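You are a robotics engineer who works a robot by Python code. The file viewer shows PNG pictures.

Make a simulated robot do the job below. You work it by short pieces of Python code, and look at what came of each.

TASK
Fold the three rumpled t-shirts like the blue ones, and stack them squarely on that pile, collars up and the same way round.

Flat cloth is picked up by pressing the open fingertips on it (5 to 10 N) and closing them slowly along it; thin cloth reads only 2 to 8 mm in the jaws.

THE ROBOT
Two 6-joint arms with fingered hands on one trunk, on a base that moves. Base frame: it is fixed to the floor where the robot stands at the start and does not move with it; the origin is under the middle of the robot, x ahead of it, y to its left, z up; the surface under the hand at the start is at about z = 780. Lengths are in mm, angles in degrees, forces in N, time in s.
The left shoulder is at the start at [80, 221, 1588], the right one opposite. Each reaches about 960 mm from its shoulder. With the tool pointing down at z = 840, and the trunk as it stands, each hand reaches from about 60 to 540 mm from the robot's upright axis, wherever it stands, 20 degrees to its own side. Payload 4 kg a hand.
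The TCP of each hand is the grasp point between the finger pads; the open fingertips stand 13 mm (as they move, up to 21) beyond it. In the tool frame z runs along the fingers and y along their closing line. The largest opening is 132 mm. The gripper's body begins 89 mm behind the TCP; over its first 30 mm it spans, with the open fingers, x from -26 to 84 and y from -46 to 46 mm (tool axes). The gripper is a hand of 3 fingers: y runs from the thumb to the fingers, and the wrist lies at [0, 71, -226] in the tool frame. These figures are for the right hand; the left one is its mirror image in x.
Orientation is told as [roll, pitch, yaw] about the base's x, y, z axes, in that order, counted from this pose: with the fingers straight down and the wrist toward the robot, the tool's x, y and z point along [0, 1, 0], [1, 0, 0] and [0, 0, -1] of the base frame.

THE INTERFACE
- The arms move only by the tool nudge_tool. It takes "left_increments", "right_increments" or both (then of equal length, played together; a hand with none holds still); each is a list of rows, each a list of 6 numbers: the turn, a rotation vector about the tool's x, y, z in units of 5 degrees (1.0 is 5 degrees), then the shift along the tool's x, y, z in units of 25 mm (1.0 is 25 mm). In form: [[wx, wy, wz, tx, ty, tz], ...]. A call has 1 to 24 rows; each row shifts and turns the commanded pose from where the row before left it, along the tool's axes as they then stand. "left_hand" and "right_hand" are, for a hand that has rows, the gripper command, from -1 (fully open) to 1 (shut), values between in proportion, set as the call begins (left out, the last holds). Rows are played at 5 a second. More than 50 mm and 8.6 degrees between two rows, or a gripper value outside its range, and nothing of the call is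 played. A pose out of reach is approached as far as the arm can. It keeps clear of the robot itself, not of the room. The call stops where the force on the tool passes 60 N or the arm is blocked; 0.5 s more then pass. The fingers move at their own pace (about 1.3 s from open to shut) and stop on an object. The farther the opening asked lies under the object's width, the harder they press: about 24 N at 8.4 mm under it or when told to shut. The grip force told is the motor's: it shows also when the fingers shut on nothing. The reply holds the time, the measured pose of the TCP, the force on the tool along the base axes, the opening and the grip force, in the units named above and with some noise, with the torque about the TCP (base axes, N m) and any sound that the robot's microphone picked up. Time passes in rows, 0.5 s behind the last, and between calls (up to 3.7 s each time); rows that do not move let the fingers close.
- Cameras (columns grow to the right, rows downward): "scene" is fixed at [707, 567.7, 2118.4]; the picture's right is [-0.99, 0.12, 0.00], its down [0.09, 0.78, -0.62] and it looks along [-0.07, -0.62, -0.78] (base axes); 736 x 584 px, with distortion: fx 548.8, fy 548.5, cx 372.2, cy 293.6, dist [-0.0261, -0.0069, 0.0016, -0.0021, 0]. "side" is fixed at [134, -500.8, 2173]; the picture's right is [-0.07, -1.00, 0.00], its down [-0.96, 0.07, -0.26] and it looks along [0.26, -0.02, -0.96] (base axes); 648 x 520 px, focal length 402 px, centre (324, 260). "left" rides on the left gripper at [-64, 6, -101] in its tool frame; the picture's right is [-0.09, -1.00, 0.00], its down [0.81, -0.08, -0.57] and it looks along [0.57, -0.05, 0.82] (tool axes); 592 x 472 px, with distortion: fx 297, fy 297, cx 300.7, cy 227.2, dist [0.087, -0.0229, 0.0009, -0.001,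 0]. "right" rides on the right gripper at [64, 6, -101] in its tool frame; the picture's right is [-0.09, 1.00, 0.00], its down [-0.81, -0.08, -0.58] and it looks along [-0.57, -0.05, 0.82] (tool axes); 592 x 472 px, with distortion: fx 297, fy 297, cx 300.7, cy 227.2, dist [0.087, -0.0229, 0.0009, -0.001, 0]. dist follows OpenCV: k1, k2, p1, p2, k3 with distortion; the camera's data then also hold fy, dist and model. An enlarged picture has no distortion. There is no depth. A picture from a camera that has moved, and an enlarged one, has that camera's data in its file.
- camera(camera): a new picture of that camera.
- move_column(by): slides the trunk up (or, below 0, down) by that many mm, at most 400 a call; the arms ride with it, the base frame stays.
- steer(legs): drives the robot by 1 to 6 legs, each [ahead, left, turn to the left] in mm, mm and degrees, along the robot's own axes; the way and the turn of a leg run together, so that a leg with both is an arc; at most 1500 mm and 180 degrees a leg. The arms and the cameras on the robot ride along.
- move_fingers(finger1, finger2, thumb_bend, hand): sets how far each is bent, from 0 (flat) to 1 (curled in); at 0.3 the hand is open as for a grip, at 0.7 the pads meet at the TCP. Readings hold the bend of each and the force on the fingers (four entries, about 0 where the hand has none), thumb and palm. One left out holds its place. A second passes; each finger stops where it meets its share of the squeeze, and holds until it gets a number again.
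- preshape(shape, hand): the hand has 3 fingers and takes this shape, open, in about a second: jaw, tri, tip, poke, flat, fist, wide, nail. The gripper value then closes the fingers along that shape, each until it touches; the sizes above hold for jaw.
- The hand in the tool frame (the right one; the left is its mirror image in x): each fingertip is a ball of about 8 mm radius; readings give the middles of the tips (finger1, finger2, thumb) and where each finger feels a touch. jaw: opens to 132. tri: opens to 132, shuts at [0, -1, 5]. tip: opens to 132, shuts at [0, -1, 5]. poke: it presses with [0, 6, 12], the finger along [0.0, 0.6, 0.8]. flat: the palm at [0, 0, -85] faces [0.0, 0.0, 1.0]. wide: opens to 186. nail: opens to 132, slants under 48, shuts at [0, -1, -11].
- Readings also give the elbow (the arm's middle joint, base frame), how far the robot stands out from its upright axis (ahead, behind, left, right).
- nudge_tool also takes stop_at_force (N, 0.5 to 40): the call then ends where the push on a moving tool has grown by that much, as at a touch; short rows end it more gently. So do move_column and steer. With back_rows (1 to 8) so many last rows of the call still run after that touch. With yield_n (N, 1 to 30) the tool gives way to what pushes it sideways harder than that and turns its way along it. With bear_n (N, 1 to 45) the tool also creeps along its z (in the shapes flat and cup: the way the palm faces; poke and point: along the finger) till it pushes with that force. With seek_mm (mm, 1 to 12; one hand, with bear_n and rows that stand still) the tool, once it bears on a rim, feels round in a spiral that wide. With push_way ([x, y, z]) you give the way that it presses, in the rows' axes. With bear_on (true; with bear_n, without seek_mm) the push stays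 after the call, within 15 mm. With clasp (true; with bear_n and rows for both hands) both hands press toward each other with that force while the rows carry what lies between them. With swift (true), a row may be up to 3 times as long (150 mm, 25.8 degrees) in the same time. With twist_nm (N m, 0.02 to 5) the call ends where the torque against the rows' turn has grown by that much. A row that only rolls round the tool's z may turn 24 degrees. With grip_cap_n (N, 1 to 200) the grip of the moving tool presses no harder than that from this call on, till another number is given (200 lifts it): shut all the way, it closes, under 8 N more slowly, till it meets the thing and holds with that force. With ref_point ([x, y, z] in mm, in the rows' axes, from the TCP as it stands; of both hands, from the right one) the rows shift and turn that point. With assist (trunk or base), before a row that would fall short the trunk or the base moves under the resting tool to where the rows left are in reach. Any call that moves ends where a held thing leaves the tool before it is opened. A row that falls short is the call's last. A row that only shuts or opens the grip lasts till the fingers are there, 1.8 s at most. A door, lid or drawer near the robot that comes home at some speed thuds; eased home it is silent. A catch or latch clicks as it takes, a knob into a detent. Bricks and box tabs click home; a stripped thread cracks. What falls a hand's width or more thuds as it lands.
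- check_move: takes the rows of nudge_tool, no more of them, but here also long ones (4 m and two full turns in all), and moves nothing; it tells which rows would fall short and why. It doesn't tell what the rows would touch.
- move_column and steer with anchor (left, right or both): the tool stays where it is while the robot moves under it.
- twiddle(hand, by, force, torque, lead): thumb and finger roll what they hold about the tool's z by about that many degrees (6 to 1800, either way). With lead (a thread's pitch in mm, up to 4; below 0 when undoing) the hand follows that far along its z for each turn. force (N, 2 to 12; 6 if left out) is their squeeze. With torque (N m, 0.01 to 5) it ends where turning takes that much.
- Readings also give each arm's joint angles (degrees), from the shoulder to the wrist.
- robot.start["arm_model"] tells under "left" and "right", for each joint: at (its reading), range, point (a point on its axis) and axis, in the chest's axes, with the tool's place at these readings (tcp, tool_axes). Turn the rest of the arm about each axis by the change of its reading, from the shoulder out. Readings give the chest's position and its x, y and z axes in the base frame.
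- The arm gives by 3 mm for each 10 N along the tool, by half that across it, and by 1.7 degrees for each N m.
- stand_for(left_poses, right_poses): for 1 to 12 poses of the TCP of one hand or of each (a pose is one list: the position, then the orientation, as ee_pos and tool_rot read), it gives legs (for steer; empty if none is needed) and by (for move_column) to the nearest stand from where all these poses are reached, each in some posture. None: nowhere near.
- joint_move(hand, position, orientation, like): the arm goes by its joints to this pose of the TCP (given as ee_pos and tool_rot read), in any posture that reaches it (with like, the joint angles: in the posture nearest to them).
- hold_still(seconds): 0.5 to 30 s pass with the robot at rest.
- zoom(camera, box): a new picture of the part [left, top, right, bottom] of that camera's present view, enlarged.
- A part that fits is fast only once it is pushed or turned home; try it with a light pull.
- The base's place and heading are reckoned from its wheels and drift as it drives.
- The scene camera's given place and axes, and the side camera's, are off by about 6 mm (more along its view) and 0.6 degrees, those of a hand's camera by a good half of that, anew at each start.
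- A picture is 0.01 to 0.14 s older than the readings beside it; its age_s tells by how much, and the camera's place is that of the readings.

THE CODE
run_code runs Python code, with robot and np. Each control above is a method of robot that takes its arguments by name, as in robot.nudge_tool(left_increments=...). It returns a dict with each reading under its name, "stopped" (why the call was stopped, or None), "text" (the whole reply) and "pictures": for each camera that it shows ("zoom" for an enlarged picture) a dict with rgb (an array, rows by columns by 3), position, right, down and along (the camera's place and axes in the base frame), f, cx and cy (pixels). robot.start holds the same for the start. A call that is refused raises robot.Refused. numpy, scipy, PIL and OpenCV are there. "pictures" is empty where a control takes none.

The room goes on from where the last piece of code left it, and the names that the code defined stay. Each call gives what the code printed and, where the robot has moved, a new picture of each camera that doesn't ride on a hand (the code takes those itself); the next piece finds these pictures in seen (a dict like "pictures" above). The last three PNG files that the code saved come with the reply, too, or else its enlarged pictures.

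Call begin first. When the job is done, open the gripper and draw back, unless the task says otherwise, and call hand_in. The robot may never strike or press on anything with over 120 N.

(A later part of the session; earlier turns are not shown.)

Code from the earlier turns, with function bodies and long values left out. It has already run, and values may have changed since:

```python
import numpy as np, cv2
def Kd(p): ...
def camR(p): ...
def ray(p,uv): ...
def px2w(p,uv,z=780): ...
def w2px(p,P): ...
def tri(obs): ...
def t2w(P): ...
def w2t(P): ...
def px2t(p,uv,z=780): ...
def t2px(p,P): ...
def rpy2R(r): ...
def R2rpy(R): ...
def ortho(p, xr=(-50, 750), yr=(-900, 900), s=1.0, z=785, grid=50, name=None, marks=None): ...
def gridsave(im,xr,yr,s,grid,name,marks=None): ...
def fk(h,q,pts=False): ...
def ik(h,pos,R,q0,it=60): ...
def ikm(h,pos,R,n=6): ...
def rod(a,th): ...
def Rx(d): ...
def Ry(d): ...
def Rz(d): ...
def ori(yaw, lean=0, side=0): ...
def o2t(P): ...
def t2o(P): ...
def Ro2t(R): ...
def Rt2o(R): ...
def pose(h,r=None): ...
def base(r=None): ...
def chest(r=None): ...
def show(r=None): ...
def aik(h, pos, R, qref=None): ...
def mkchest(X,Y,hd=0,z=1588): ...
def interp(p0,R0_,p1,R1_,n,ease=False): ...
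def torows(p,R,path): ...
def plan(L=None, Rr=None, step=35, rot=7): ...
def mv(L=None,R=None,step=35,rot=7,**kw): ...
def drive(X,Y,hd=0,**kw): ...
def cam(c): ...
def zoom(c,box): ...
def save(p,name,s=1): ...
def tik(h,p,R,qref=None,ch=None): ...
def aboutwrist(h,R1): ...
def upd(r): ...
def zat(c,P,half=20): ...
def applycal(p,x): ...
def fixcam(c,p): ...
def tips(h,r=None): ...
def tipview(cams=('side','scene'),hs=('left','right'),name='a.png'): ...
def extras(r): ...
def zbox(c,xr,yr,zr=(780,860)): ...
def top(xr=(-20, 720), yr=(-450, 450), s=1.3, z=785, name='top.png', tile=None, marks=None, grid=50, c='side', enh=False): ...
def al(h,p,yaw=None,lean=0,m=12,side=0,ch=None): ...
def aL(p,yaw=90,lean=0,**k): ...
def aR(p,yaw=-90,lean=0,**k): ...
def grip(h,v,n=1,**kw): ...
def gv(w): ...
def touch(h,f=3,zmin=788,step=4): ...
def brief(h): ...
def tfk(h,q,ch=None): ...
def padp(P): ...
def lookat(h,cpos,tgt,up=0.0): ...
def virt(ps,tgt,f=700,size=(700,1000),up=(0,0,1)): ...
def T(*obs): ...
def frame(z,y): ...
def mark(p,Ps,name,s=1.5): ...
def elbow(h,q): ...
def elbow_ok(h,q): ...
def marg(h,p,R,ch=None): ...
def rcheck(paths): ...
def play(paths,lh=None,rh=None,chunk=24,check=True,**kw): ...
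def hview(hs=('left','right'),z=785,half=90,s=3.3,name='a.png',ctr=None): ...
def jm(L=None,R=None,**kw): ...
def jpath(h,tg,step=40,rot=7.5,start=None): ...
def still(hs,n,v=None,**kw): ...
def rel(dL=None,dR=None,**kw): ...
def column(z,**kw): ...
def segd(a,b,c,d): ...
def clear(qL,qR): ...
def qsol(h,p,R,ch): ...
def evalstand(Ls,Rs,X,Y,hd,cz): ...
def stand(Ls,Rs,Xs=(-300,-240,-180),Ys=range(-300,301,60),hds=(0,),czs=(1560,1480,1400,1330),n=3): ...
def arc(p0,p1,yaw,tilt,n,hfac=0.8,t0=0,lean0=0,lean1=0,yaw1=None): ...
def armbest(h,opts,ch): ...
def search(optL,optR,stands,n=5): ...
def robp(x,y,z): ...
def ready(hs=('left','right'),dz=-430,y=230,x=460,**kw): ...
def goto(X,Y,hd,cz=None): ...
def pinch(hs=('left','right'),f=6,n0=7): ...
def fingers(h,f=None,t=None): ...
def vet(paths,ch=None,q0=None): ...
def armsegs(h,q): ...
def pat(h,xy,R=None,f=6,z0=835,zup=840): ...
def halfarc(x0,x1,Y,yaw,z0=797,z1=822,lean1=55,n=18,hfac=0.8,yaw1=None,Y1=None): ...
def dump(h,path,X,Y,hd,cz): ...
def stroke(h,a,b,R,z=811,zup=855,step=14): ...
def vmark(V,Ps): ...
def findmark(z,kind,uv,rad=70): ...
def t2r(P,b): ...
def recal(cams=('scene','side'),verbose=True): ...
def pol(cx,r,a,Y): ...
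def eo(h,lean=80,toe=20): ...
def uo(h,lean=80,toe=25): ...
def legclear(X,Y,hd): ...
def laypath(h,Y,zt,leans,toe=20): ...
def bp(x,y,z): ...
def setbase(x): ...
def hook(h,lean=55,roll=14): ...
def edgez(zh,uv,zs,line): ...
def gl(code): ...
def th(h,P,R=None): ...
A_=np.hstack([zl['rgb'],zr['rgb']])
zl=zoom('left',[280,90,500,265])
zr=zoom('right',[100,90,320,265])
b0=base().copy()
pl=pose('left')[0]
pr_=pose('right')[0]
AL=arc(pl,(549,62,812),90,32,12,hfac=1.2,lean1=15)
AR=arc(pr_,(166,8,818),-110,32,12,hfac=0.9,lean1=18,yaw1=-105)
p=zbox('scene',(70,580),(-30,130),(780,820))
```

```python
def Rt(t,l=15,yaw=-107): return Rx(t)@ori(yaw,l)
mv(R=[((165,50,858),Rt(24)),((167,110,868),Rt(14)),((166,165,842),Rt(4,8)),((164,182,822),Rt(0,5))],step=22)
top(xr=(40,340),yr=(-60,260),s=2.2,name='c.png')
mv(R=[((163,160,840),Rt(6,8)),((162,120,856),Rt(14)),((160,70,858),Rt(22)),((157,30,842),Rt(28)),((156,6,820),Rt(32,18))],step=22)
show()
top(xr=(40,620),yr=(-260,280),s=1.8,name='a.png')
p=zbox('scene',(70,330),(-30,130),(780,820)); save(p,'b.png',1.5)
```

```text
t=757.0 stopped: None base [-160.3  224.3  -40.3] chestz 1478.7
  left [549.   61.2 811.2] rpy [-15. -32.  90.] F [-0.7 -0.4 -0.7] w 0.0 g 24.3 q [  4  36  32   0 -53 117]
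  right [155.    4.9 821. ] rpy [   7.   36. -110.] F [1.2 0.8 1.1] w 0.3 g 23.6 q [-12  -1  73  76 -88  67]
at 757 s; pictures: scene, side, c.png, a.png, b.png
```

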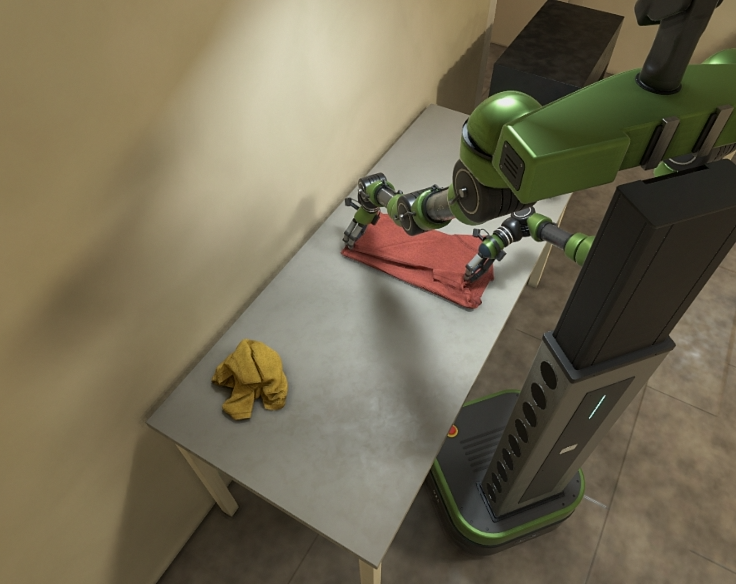

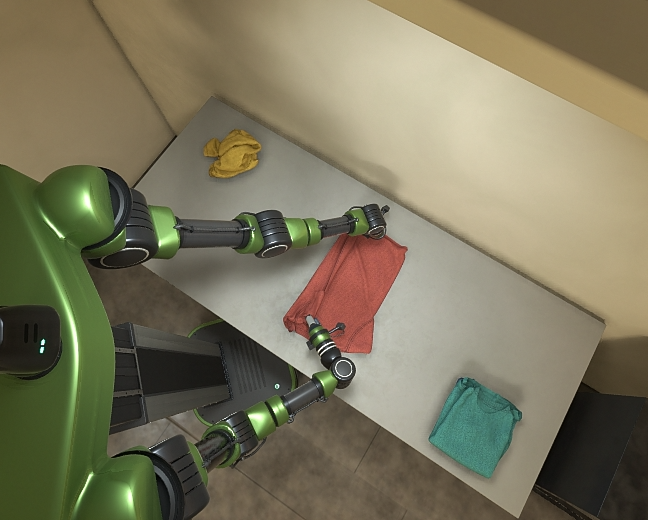

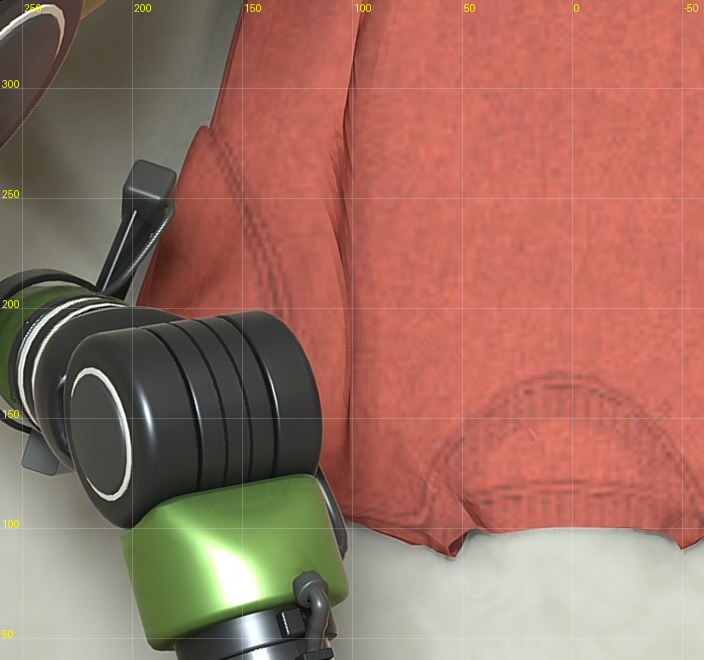

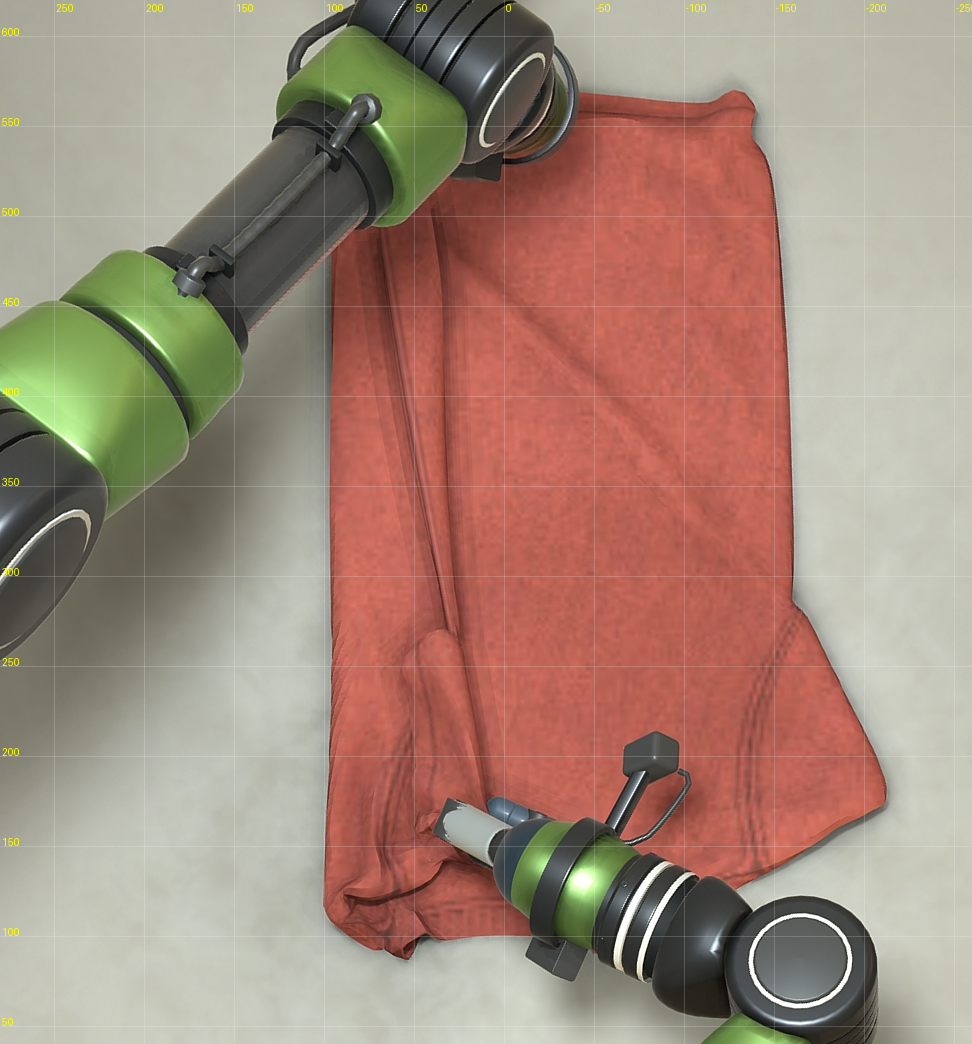

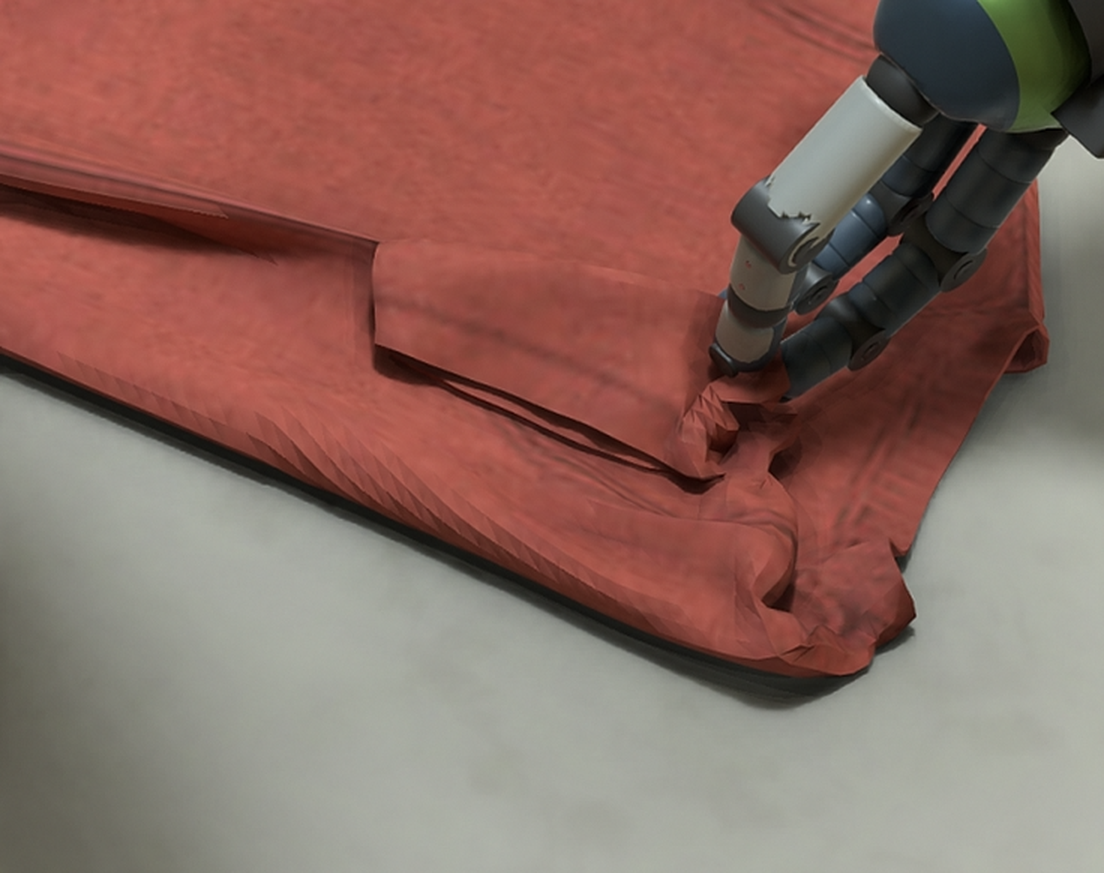

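```python
mv(R=[((163,-12,818),Rt(32,18))],step=8)
grip(['left','right'],gv(36),n=3)
rel(dL=(0,-15,50),dR=(-5,-20,50))
mv(L=[((480,200,930),ori(90,20))],R=[((100,-130,930),ori(-120,15))])
show()
top(xr=(40,620),yr=(-260,280),s=1.8,name='a.png')
p=zbox('scene',(70,580),(-30,130),(780,820)); save(p,'b.png',1.6)
```

```text
t=763.3 stopped: None base [-160.3  224.3  -40.3] chestz 1479.3
  left [480.5 201.3 931.4] rpy [-20.  -0.  90.] F [0.  0.1 0.1] w 37.0 g 0.0 q [ 30  -2 105  37 -79  93]
  right [ 100.6 -130.4  928. ] rpy [  13.    8. -119.] F [0.5 0.7 0.9] w 36.1 g 0.3 q [ -3 -10 112  49 -95  85]
at 763 s; pictures: scene, side, a.png, b.png
```

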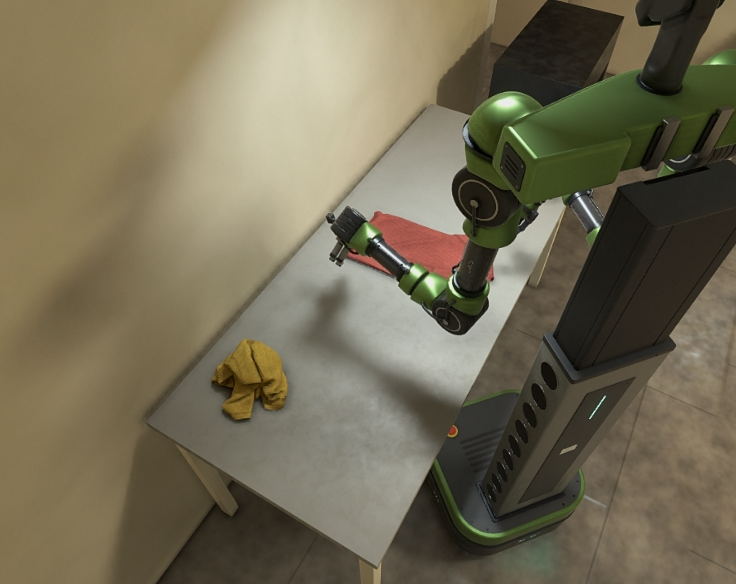

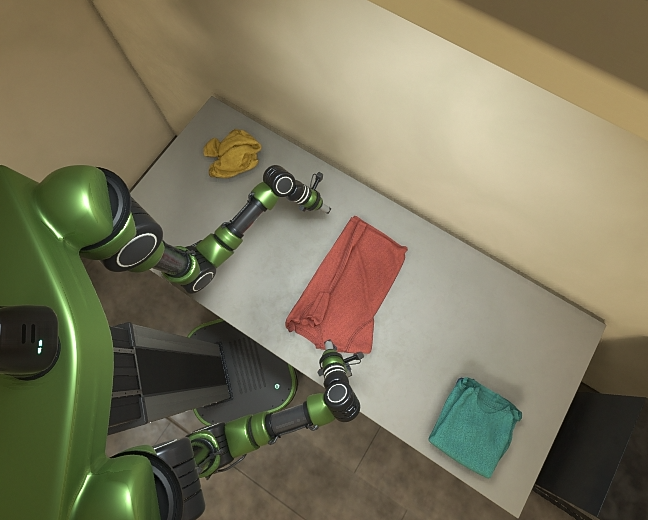

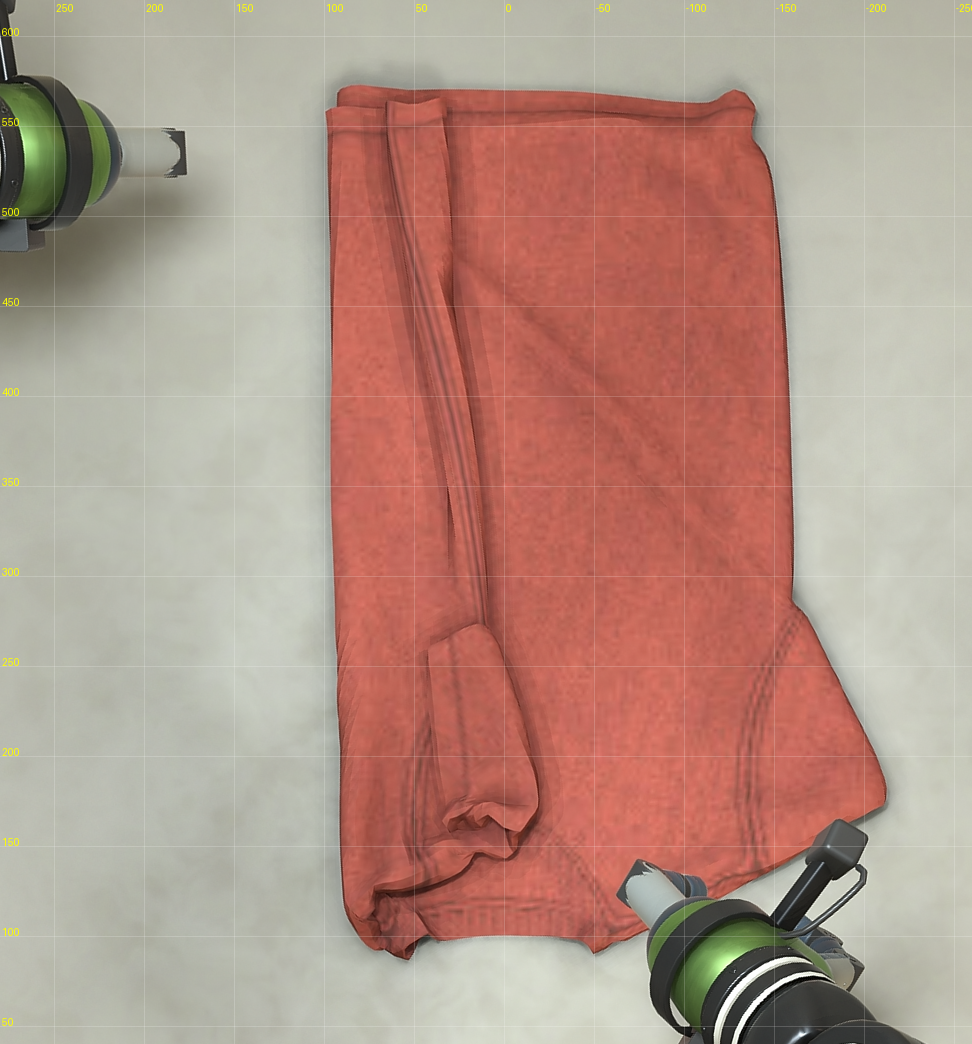

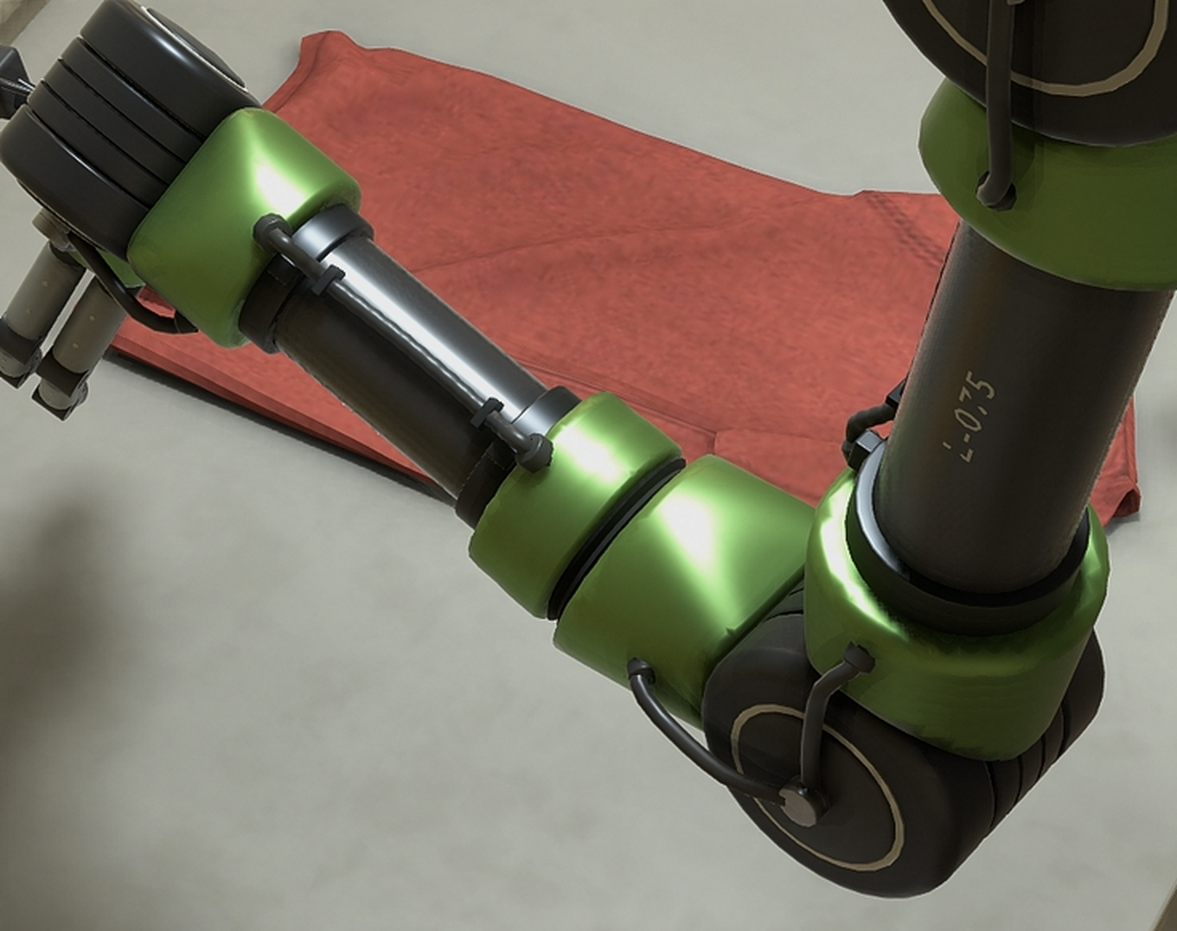

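```python
RSw=ori(90,5,-35); RH=ori(-105,25)
print(evalstand([((538,84,807),RSw),((540,-12,805),RSw)],[((420,72,805),RH)]*2,*base()[:3],1480))
for cz in(1480,1440,1400):
  for l in(15,25,35): print(cz,l,evalstand([((538,84,807),RSw),((540,-12,805),RSw)],[((420,72,805),Rz(10)@ori(-90,l))]*2,*base()[:3],cz))
```

```text
(-1, 0)
1480 15 (-1, 0)
1480 25 (-1, 0)
1480 35 (-1, 0)
1440 15 (-1, 0)
1440 25 (np.float64(5.342849029685453), np.float64(36.594539967516766))
1440 35 (np.float64(32.380685330855584), np.float64(58.34102059507927))
1400 15 (np.float64(3.4492933861111226), np.float64(14.607548067609386))
1400 25 (np.float64(36.76738209788569), np.float64(36.589131797322906))
1400 35 (np.float64(36.76738209788569), np.float64(58.3332890686972))
at 763 s; pictures: none, as the robot has not moved
```

```python
column(1420)
jm(L=((538,86,850),RSw),lh=1)
stroke('left',(538,86),(540,-12),RSw,z=809)
show()
mv(L=[((480,200,900),RSw)])
top(xr=(380,620),yr=(-100,140),s=3.2,name='a.png',grid=20)
```

```text
t=770.7 stopped: None base [-160.3  224.3  -40.3] chestz 1419.6
  left [540.  -22.5 833.5] rpy [-6. 35. 87.] F [0.3 0.3 0.3] w 0.1 g 23.8 q [ 21  24  53  79 -66  77]
  right [ 100.1 -129.5  869.9] rpy [  13.    8. -119.] F [-0.2  0.6  0. ] w 36.1 g 0.0 q [ -3 -10 112  49 -95  85]
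at 773 s; pictures: scene, side, a.png
```

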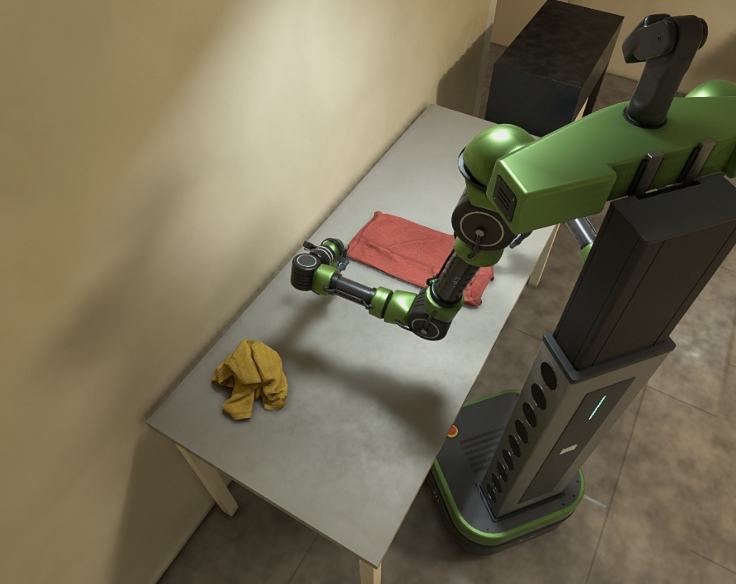

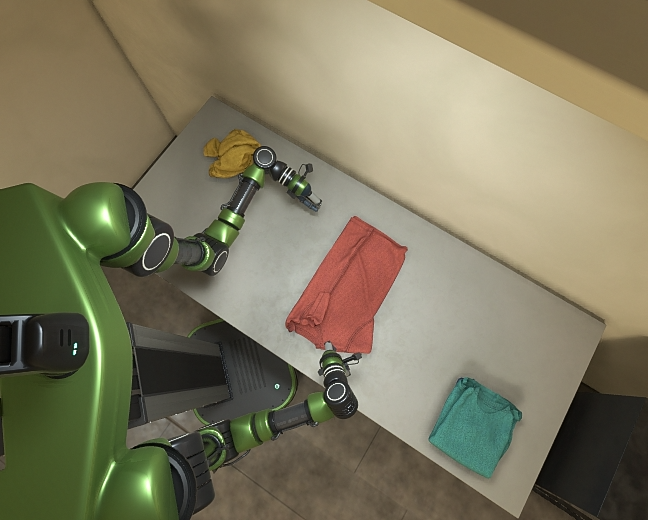

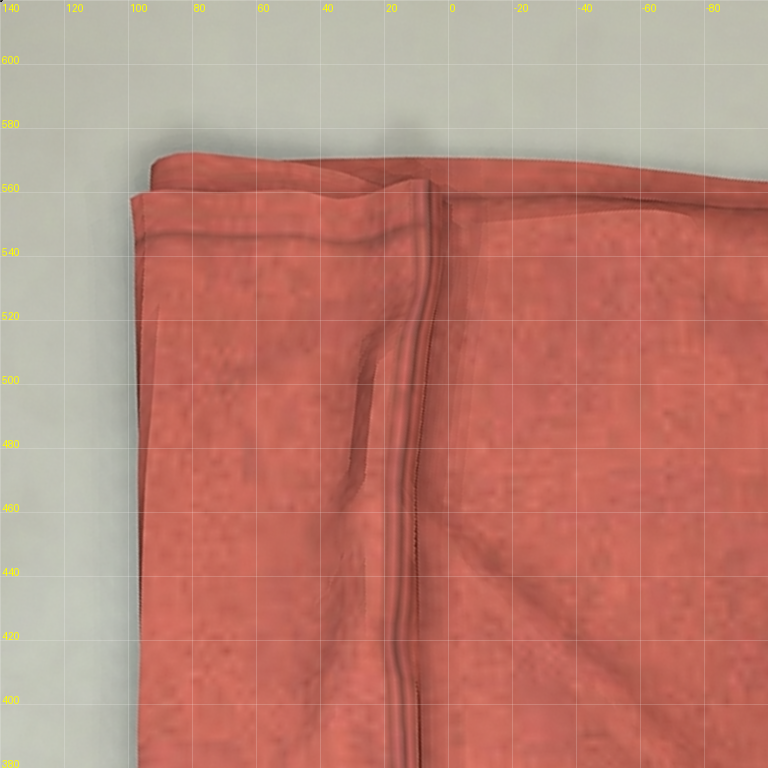

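```python
opts=[]
for h,R_ in[('left',ori(90,5,-35)),('left',ori(80,25,-30)),('left',ori(80,25,-20)),('right',ori(-100,10,-25)),('right',ori(-100,10,-10)),('right',ori(-100,20,-20))]:
    P_=[((212,62,810),R_),((222,-75,807),R_)]
    print(h,evalstand(P_ if h=='left' else [],P_ if h=='right' else [],*base()[:3],1420))
```

```text
left (np.float64(26.132364879984436), 999)
left (np.float64(18.05549900259325), 999)
left (np.float64(21.71075112396153), 999)
right (np.float64(35.08224325895611), 999)
right (np.float64(28.880256811728685), 999)
right (np.float64(42.997834075595335), 999)
at 773 s; pictures: none, as the robot has not moved
```

```python
mv(R=[((20,-260,900),None)])
jm(L=((212,64,860),RSw))
stroke('left',(212,64),(222,-72),RSw,z=810)
show()
mv(L=[((300,60,900),RSw),((400,220,930),ori(90,20))])
top(xr=(40,620),yr=(-260,280),s=1.8,name='a.png')
```

```text
VET right row 4 limit [  20. -260.  900.] [  22.   -1.    0.  108.   52. -117.   74.]
Traceback (most recent call last):
  File "code173", line 1, in <module>
    mv(R=[((20,-260,900),None)])
    ~~^^^^^^^^^^^^^^^^^^^^^^^^^^
  File "code32", line 39, in play
    if check and not (vet(paths) and rcheck(paths)): raise Exception('vet failed')
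                                                     ^^^^^^^^^^^^^^^^^^^^^^^^^^^^^
Exception: vet failed
at 773 s; pictures: none, as the robot has not moved
```

```python
mv(R=[((20,-260,900),Rz(-50)@ori(-90,30))])
jm(L=((212,64,860),RSw))
stroke('left',(212,64),(222,-72),RSw,z=810)
show()
mv(L=[((300,60,900),RSw),((400,220,930),ori(90,20))])
top(xr=(40,620),yr=(-260,280),s=1.8,name='a.png')
```

```text
CHECK left hand would fall short: row 8, 9 (row 8: the arm would meet the robot's body; short by 24.0 mm and 0.0 degrees; another posture of the arm reaches the last pose; with assist the robot looks for a place from which the rows are in reach)
Traceback (most recent call last):
  File "code174", line 2, in <module>
    jm(L=((212,64,860),RSw))
    ~~^^^^^^^^^^^^^^^^^^^^^^
  File "code37", line 8, in jm
    return play(padp(P),**kw)
  File "code32", line 39, in play
    if check and not (vet(paths) and rcheck(paths)): raise Exception('vet failed')
                                                     ^^^^^^^^^^^^^^^^^^^^^^^^^^^^^
Exception: vet failed
at 774 s; pictures: scene, side
```

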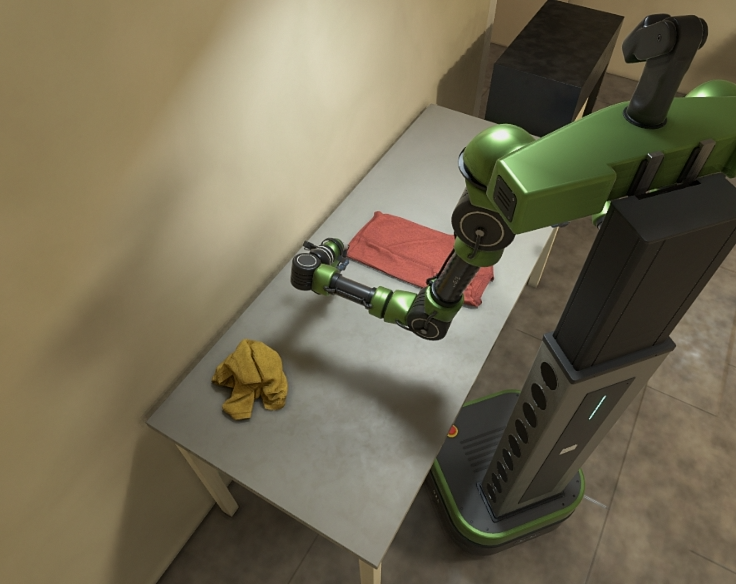

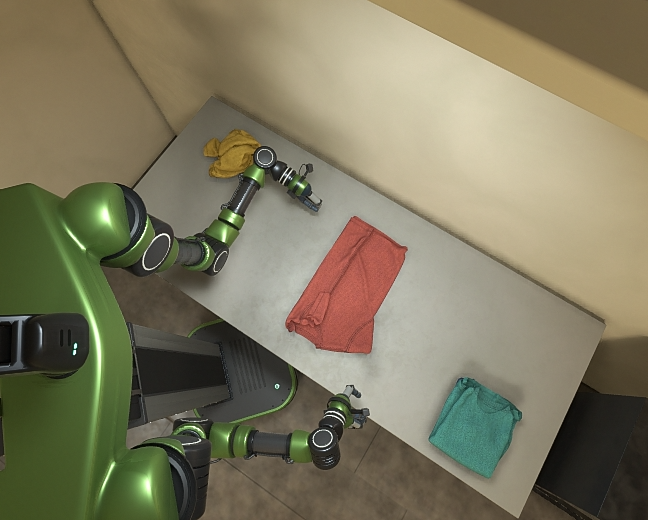

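```python
RS2=ori(-100,15,-22)
jm(R=((210,64,860),RS2),rh=1)
print((tips('right')-pose('right')[0]).round(1))
stroke('right',(210,64),(222,-72),RS2,z=808)
show()
mv(R=[((100,-170,900),ori(-120,20))])
top(xr=(40,620),yr=(-260,280),s=1.8,name='a.png')
```

```text
[[ 12.3  -4.6   0.9]
 [-11.3  -1.4  -5.5]
 [  1.    0.2  -0.8]]
t=782.2 stopped: None base [-160.3  224.3  -40.3] chestz 1419.7
  left [482.2 199.8 899.7] rpy [-6. 35. 87.] F [0.5 0.4 1. ] w 0.1 g 23.5 q [ 47   7  88  76 -96  88]
  right [222.7 -84.8 831.5] rpy [  20.  -18. -106.] F [-0.4  0.6  0.4] w 0.2 g 23.5 q [-31   2  96  21 -80  86]
at 784 s; pictures: scene, side, a.png
```

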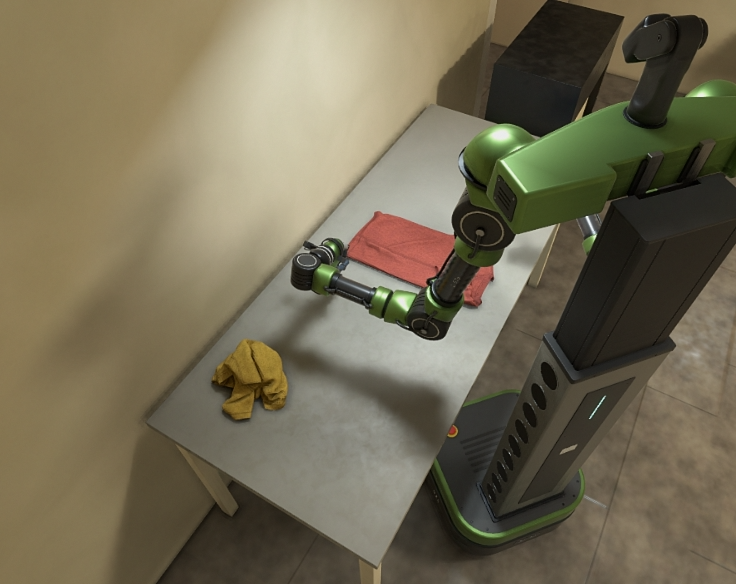

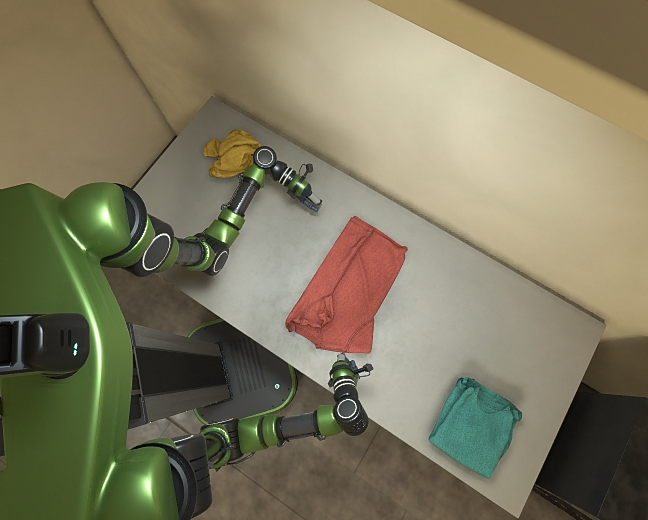

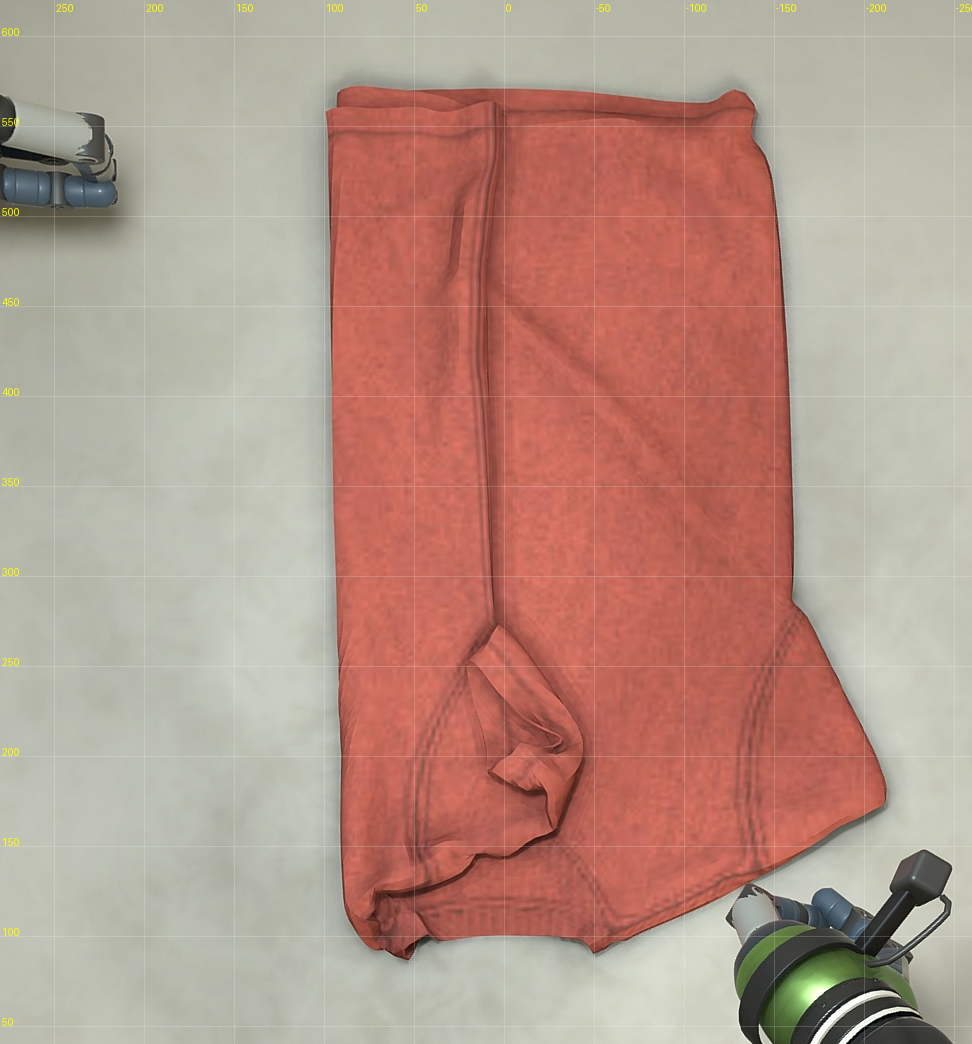

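```python
RS3=ori(-92,2,-15)
jm(R=((187,36,860),RS3))
print((tips('right')-pose('right')[0]).round(1))
stroke('right',(187,36),(180,-95),RS3,z=802)
mv(R=[((200,-60,860),RS3)])
stroke('right',(228,38),(243,-70),RS3,z=802)
show()
mv(R=[((100,-170,900),ori(-120,20))])
top(xr=(40,340),yr=(-230,130),s=2.6,name='a.png')
```

```text
[[ 11.8  -1.4  -3.3]
 [-12.1  -2.9  -2.5]
 [  0.7   0.4  -1. ]]
t=795.3 stopped: None base [-160.3  224.3  -40.3] chestz 1419.5
  left [483.3 200.6 899.8] rpy [-6. 35. 87.] F [-1.1 -0.6  0.5] w 0.1 g 23.7 q [ 47   7  88  76 -96  88]
  right [244.3 -80.7 826.6] rpy [  3. -15. -93.] F [0.8 0.5 0. ] w 0.2 g 24.4 q [-29  16  80  25 -96  83]
at 797 s; pictures: scene, side, a.png
```

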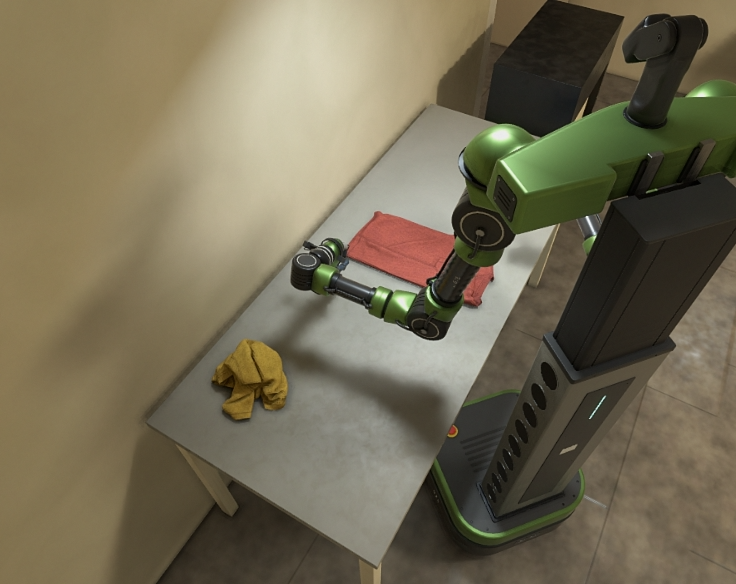

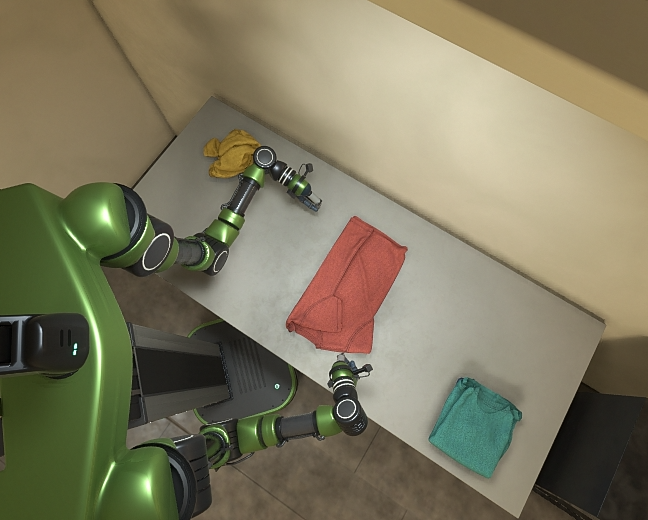

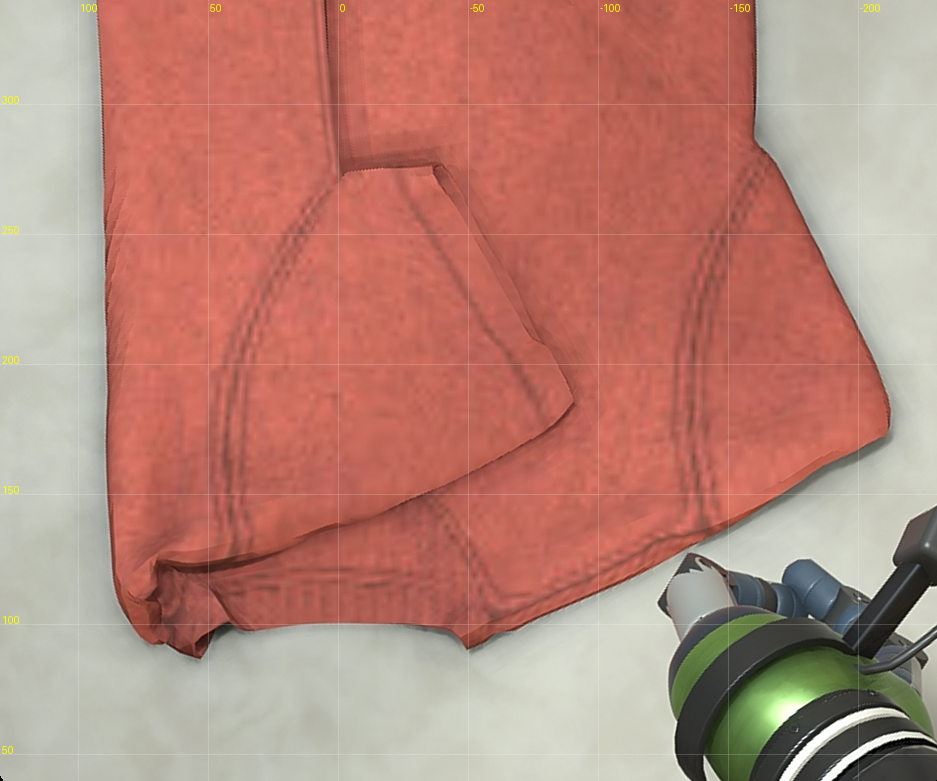

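```python
H=Rz(-40)
mv(L=[((380,60,950),H@ori(90,30))],R=[((130,-170,950),H@ori(-90,30))],lh=gv(24),rh=gv(26))
column(1450)
goto(-280,0,0)
recal()
goto(-150,-235,45)
b0=base().copy(); recal(); print(b0,base())
AL=arc((182,-200,797),(178,-2,820),114,-35,12,hfac=0.6,lean1=25,yaw1=100); AR=arc((552,-128,797),(555,-60,812),-90,-40,12,hfac=1.2,lean1=18)
print(evalstand(AL,AR,*base()[:3],1450))
jm(L=((182,-200,860),ori(114)),R=((552,-128,845),ori(-90)))
mv(L=[((182,-200,835),ori(114))],R=[((552,-128,830),ori(-90))])
show()
tipview(name='c.png')
hview(z=790,half=70,s=4,name='a.png')
```

```text
recal ['red', 'led'] [-2.35  2.67  0.22]
recal ['red', 'red'] [ 0.3  -0.68 -0.  ]
[-149.41943543 -233.93495893   45.27819871] [-149.12346441 -234.61011427   45.27819871]
(np.float64(22.736658916577994), np.float64(75.65761072080807))
t=814.2 stopped: None base [-149.  -234.6   45.2] chestz 1447.0
  left [ 181.9 -200.8  835.1] rpy [  0.   0. 114.] F [ 0.1 -0.3 -0.2] w 23.6 g 0.0 q [-61   6  88  32 -68 125]
  right [ 552.1 -129.   828.8] rpy [  0.   0. -90.] F [-1.1  0.   0.3] w 27.1 g 0.0 q [ 30  20  68  39 -78 100]
at 814 s; pictures: scene, side, c.png, a.png
```

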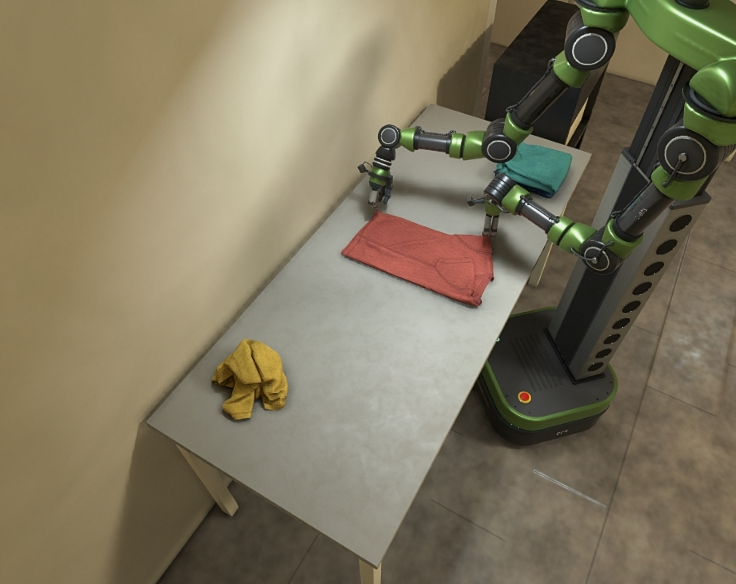

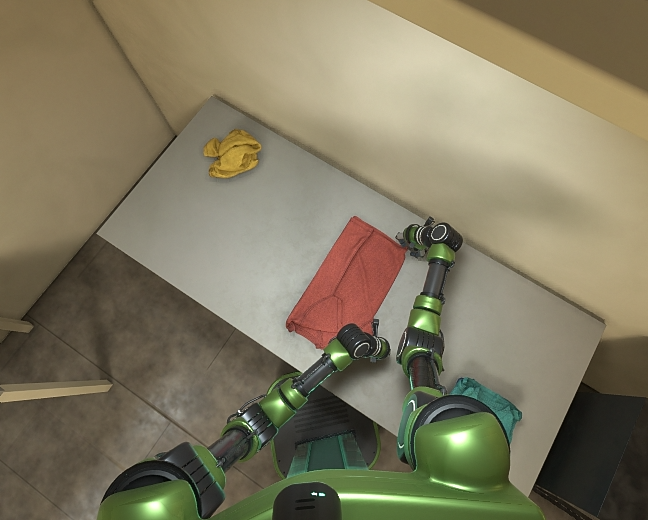

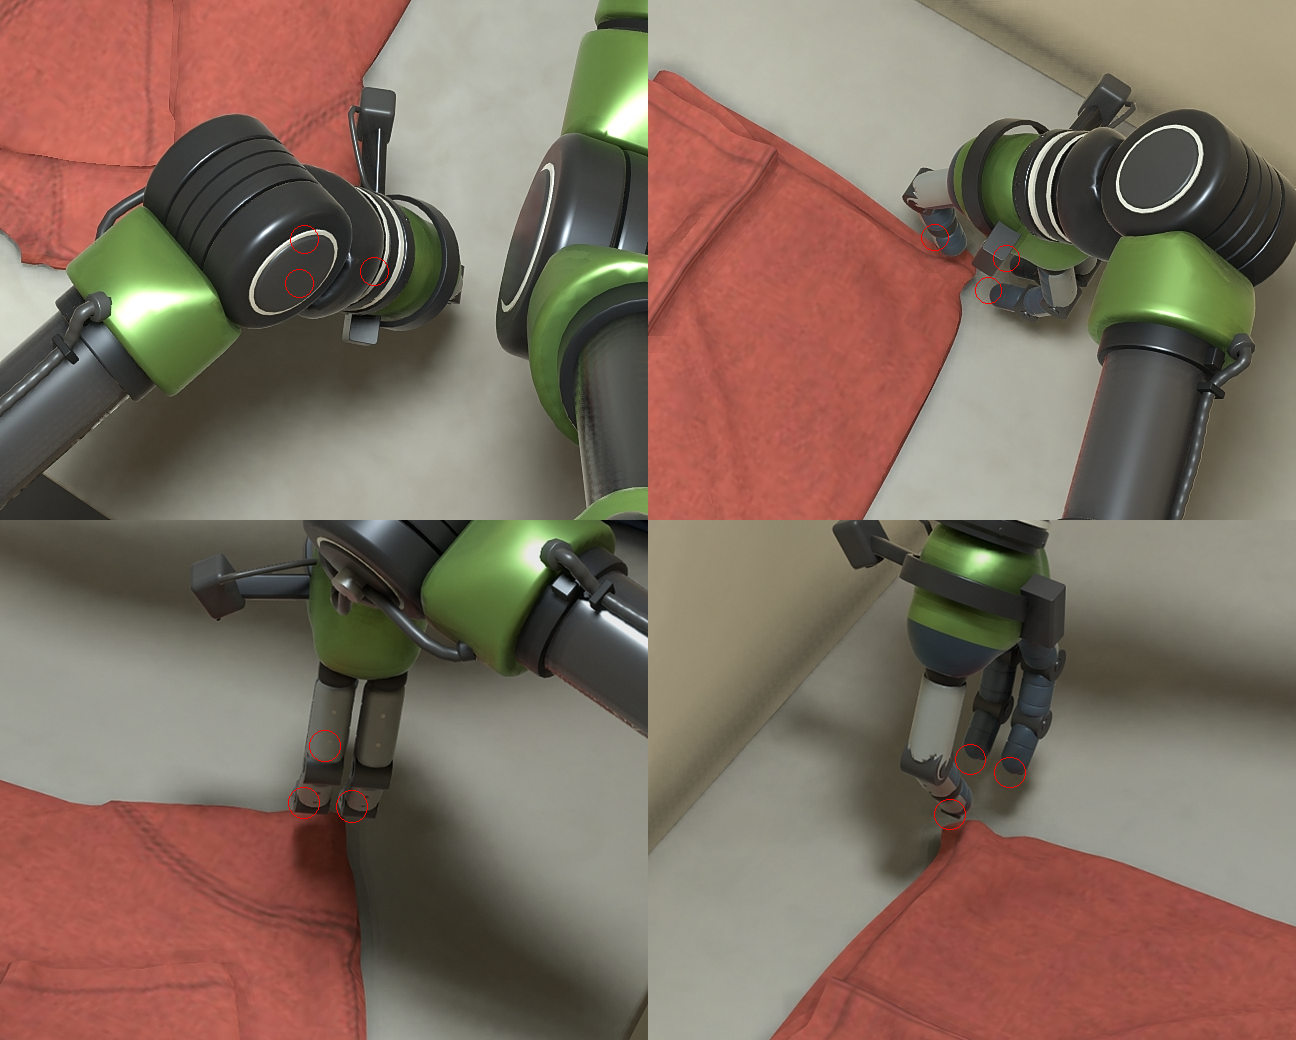

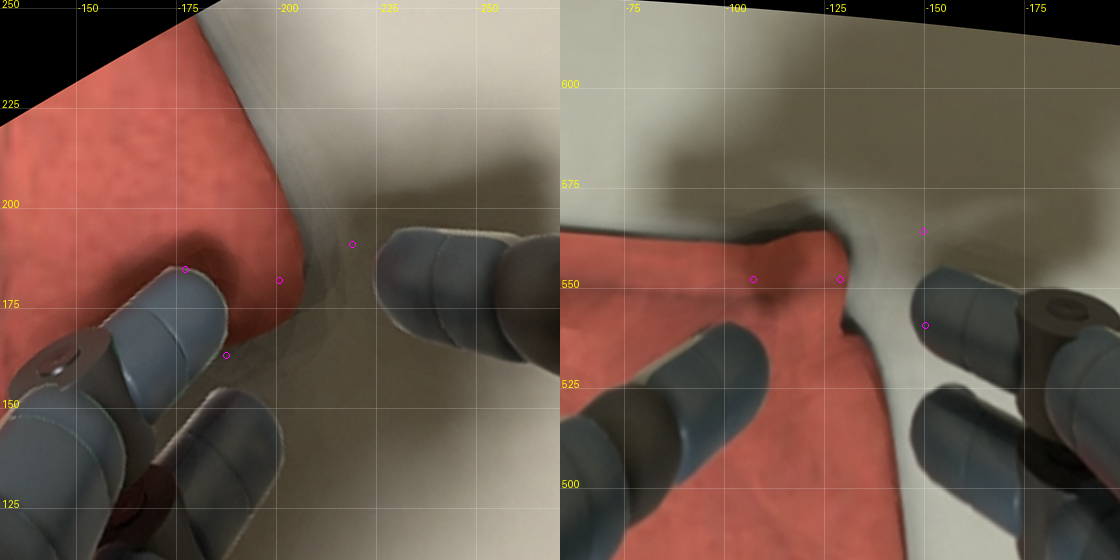

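```python
b=base(); setbase((b[0],b[1],b[2]-0.55))
mv(L=[((191,-199,806),ori(114))],R=[((552,-127,803),ori(-90))],step=12)
pinch()
pl=pose('left')[0]; pr_=pose('right')[0]
AL=arc(pl,(186,0,822),114,-35,12,hfac=0.58,lean1=25,yaw1=100); AR=arc(pr_,(553,-56,812),-90,-40,12,hfac=1.2,lean1=18)
play({'left':AL[1:],'right':AR[1:]})
show()
top(xr=(40,620),yr=(-260,280),s=1.8,name='a.png')
p=zbox('scene',(70,580),(-130,100),(780,820)); save(p,'b.png',1.6)
```

```text
left t 816.8 [ 190.8 -198.8  797.8] F [-0.5  0.2  7.1] w 23.6 g 0.1 [0.0, 0.1, 0.1, 0.1, 0.0, 0.0]
    right t 816.8 [ 550.9 -125.9  794.6] F [-1.9  0.9  7.3] w 27.1 g 0.2 [0.0, 0.0, 0.1, 0.0, 0.0, 0.0]
    left t 819.1 [ 191.3 -198.9  796.9] F [1.3 0.8 2.6] w 0.2 g 24.2 [0.1, 0.0, 0.0, 0.0, 0.0, 0.0]
    right t 819.1 [ 552.  -127.1  794.2] F [-0.2  0.3  3.4] w 0.1 g 24.4 [0.1, 0.0, 0.0, 0.0, 0.0, 0.0]
t=822.1 stopped: None base [-149.  -234.6   44.6] chestz 1447.8
  left [ 1.819e+02 -2.000e-01  8.218e+02] rpy [-18.  38. 102.] F [ 0.2 -0.4  0.6] w 0.2 g 24.1 q [-15   3  72  79 -91  60]
  right [553.4 -55.  810.2] rpy [ 18. -40. -90.] F [-1.1 -0.1  0. ] w 0.1 g 24.2 q [  4  33  41  -9 -62 122]
at 829 s; pictures: scene, side, a.png, b.png
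```

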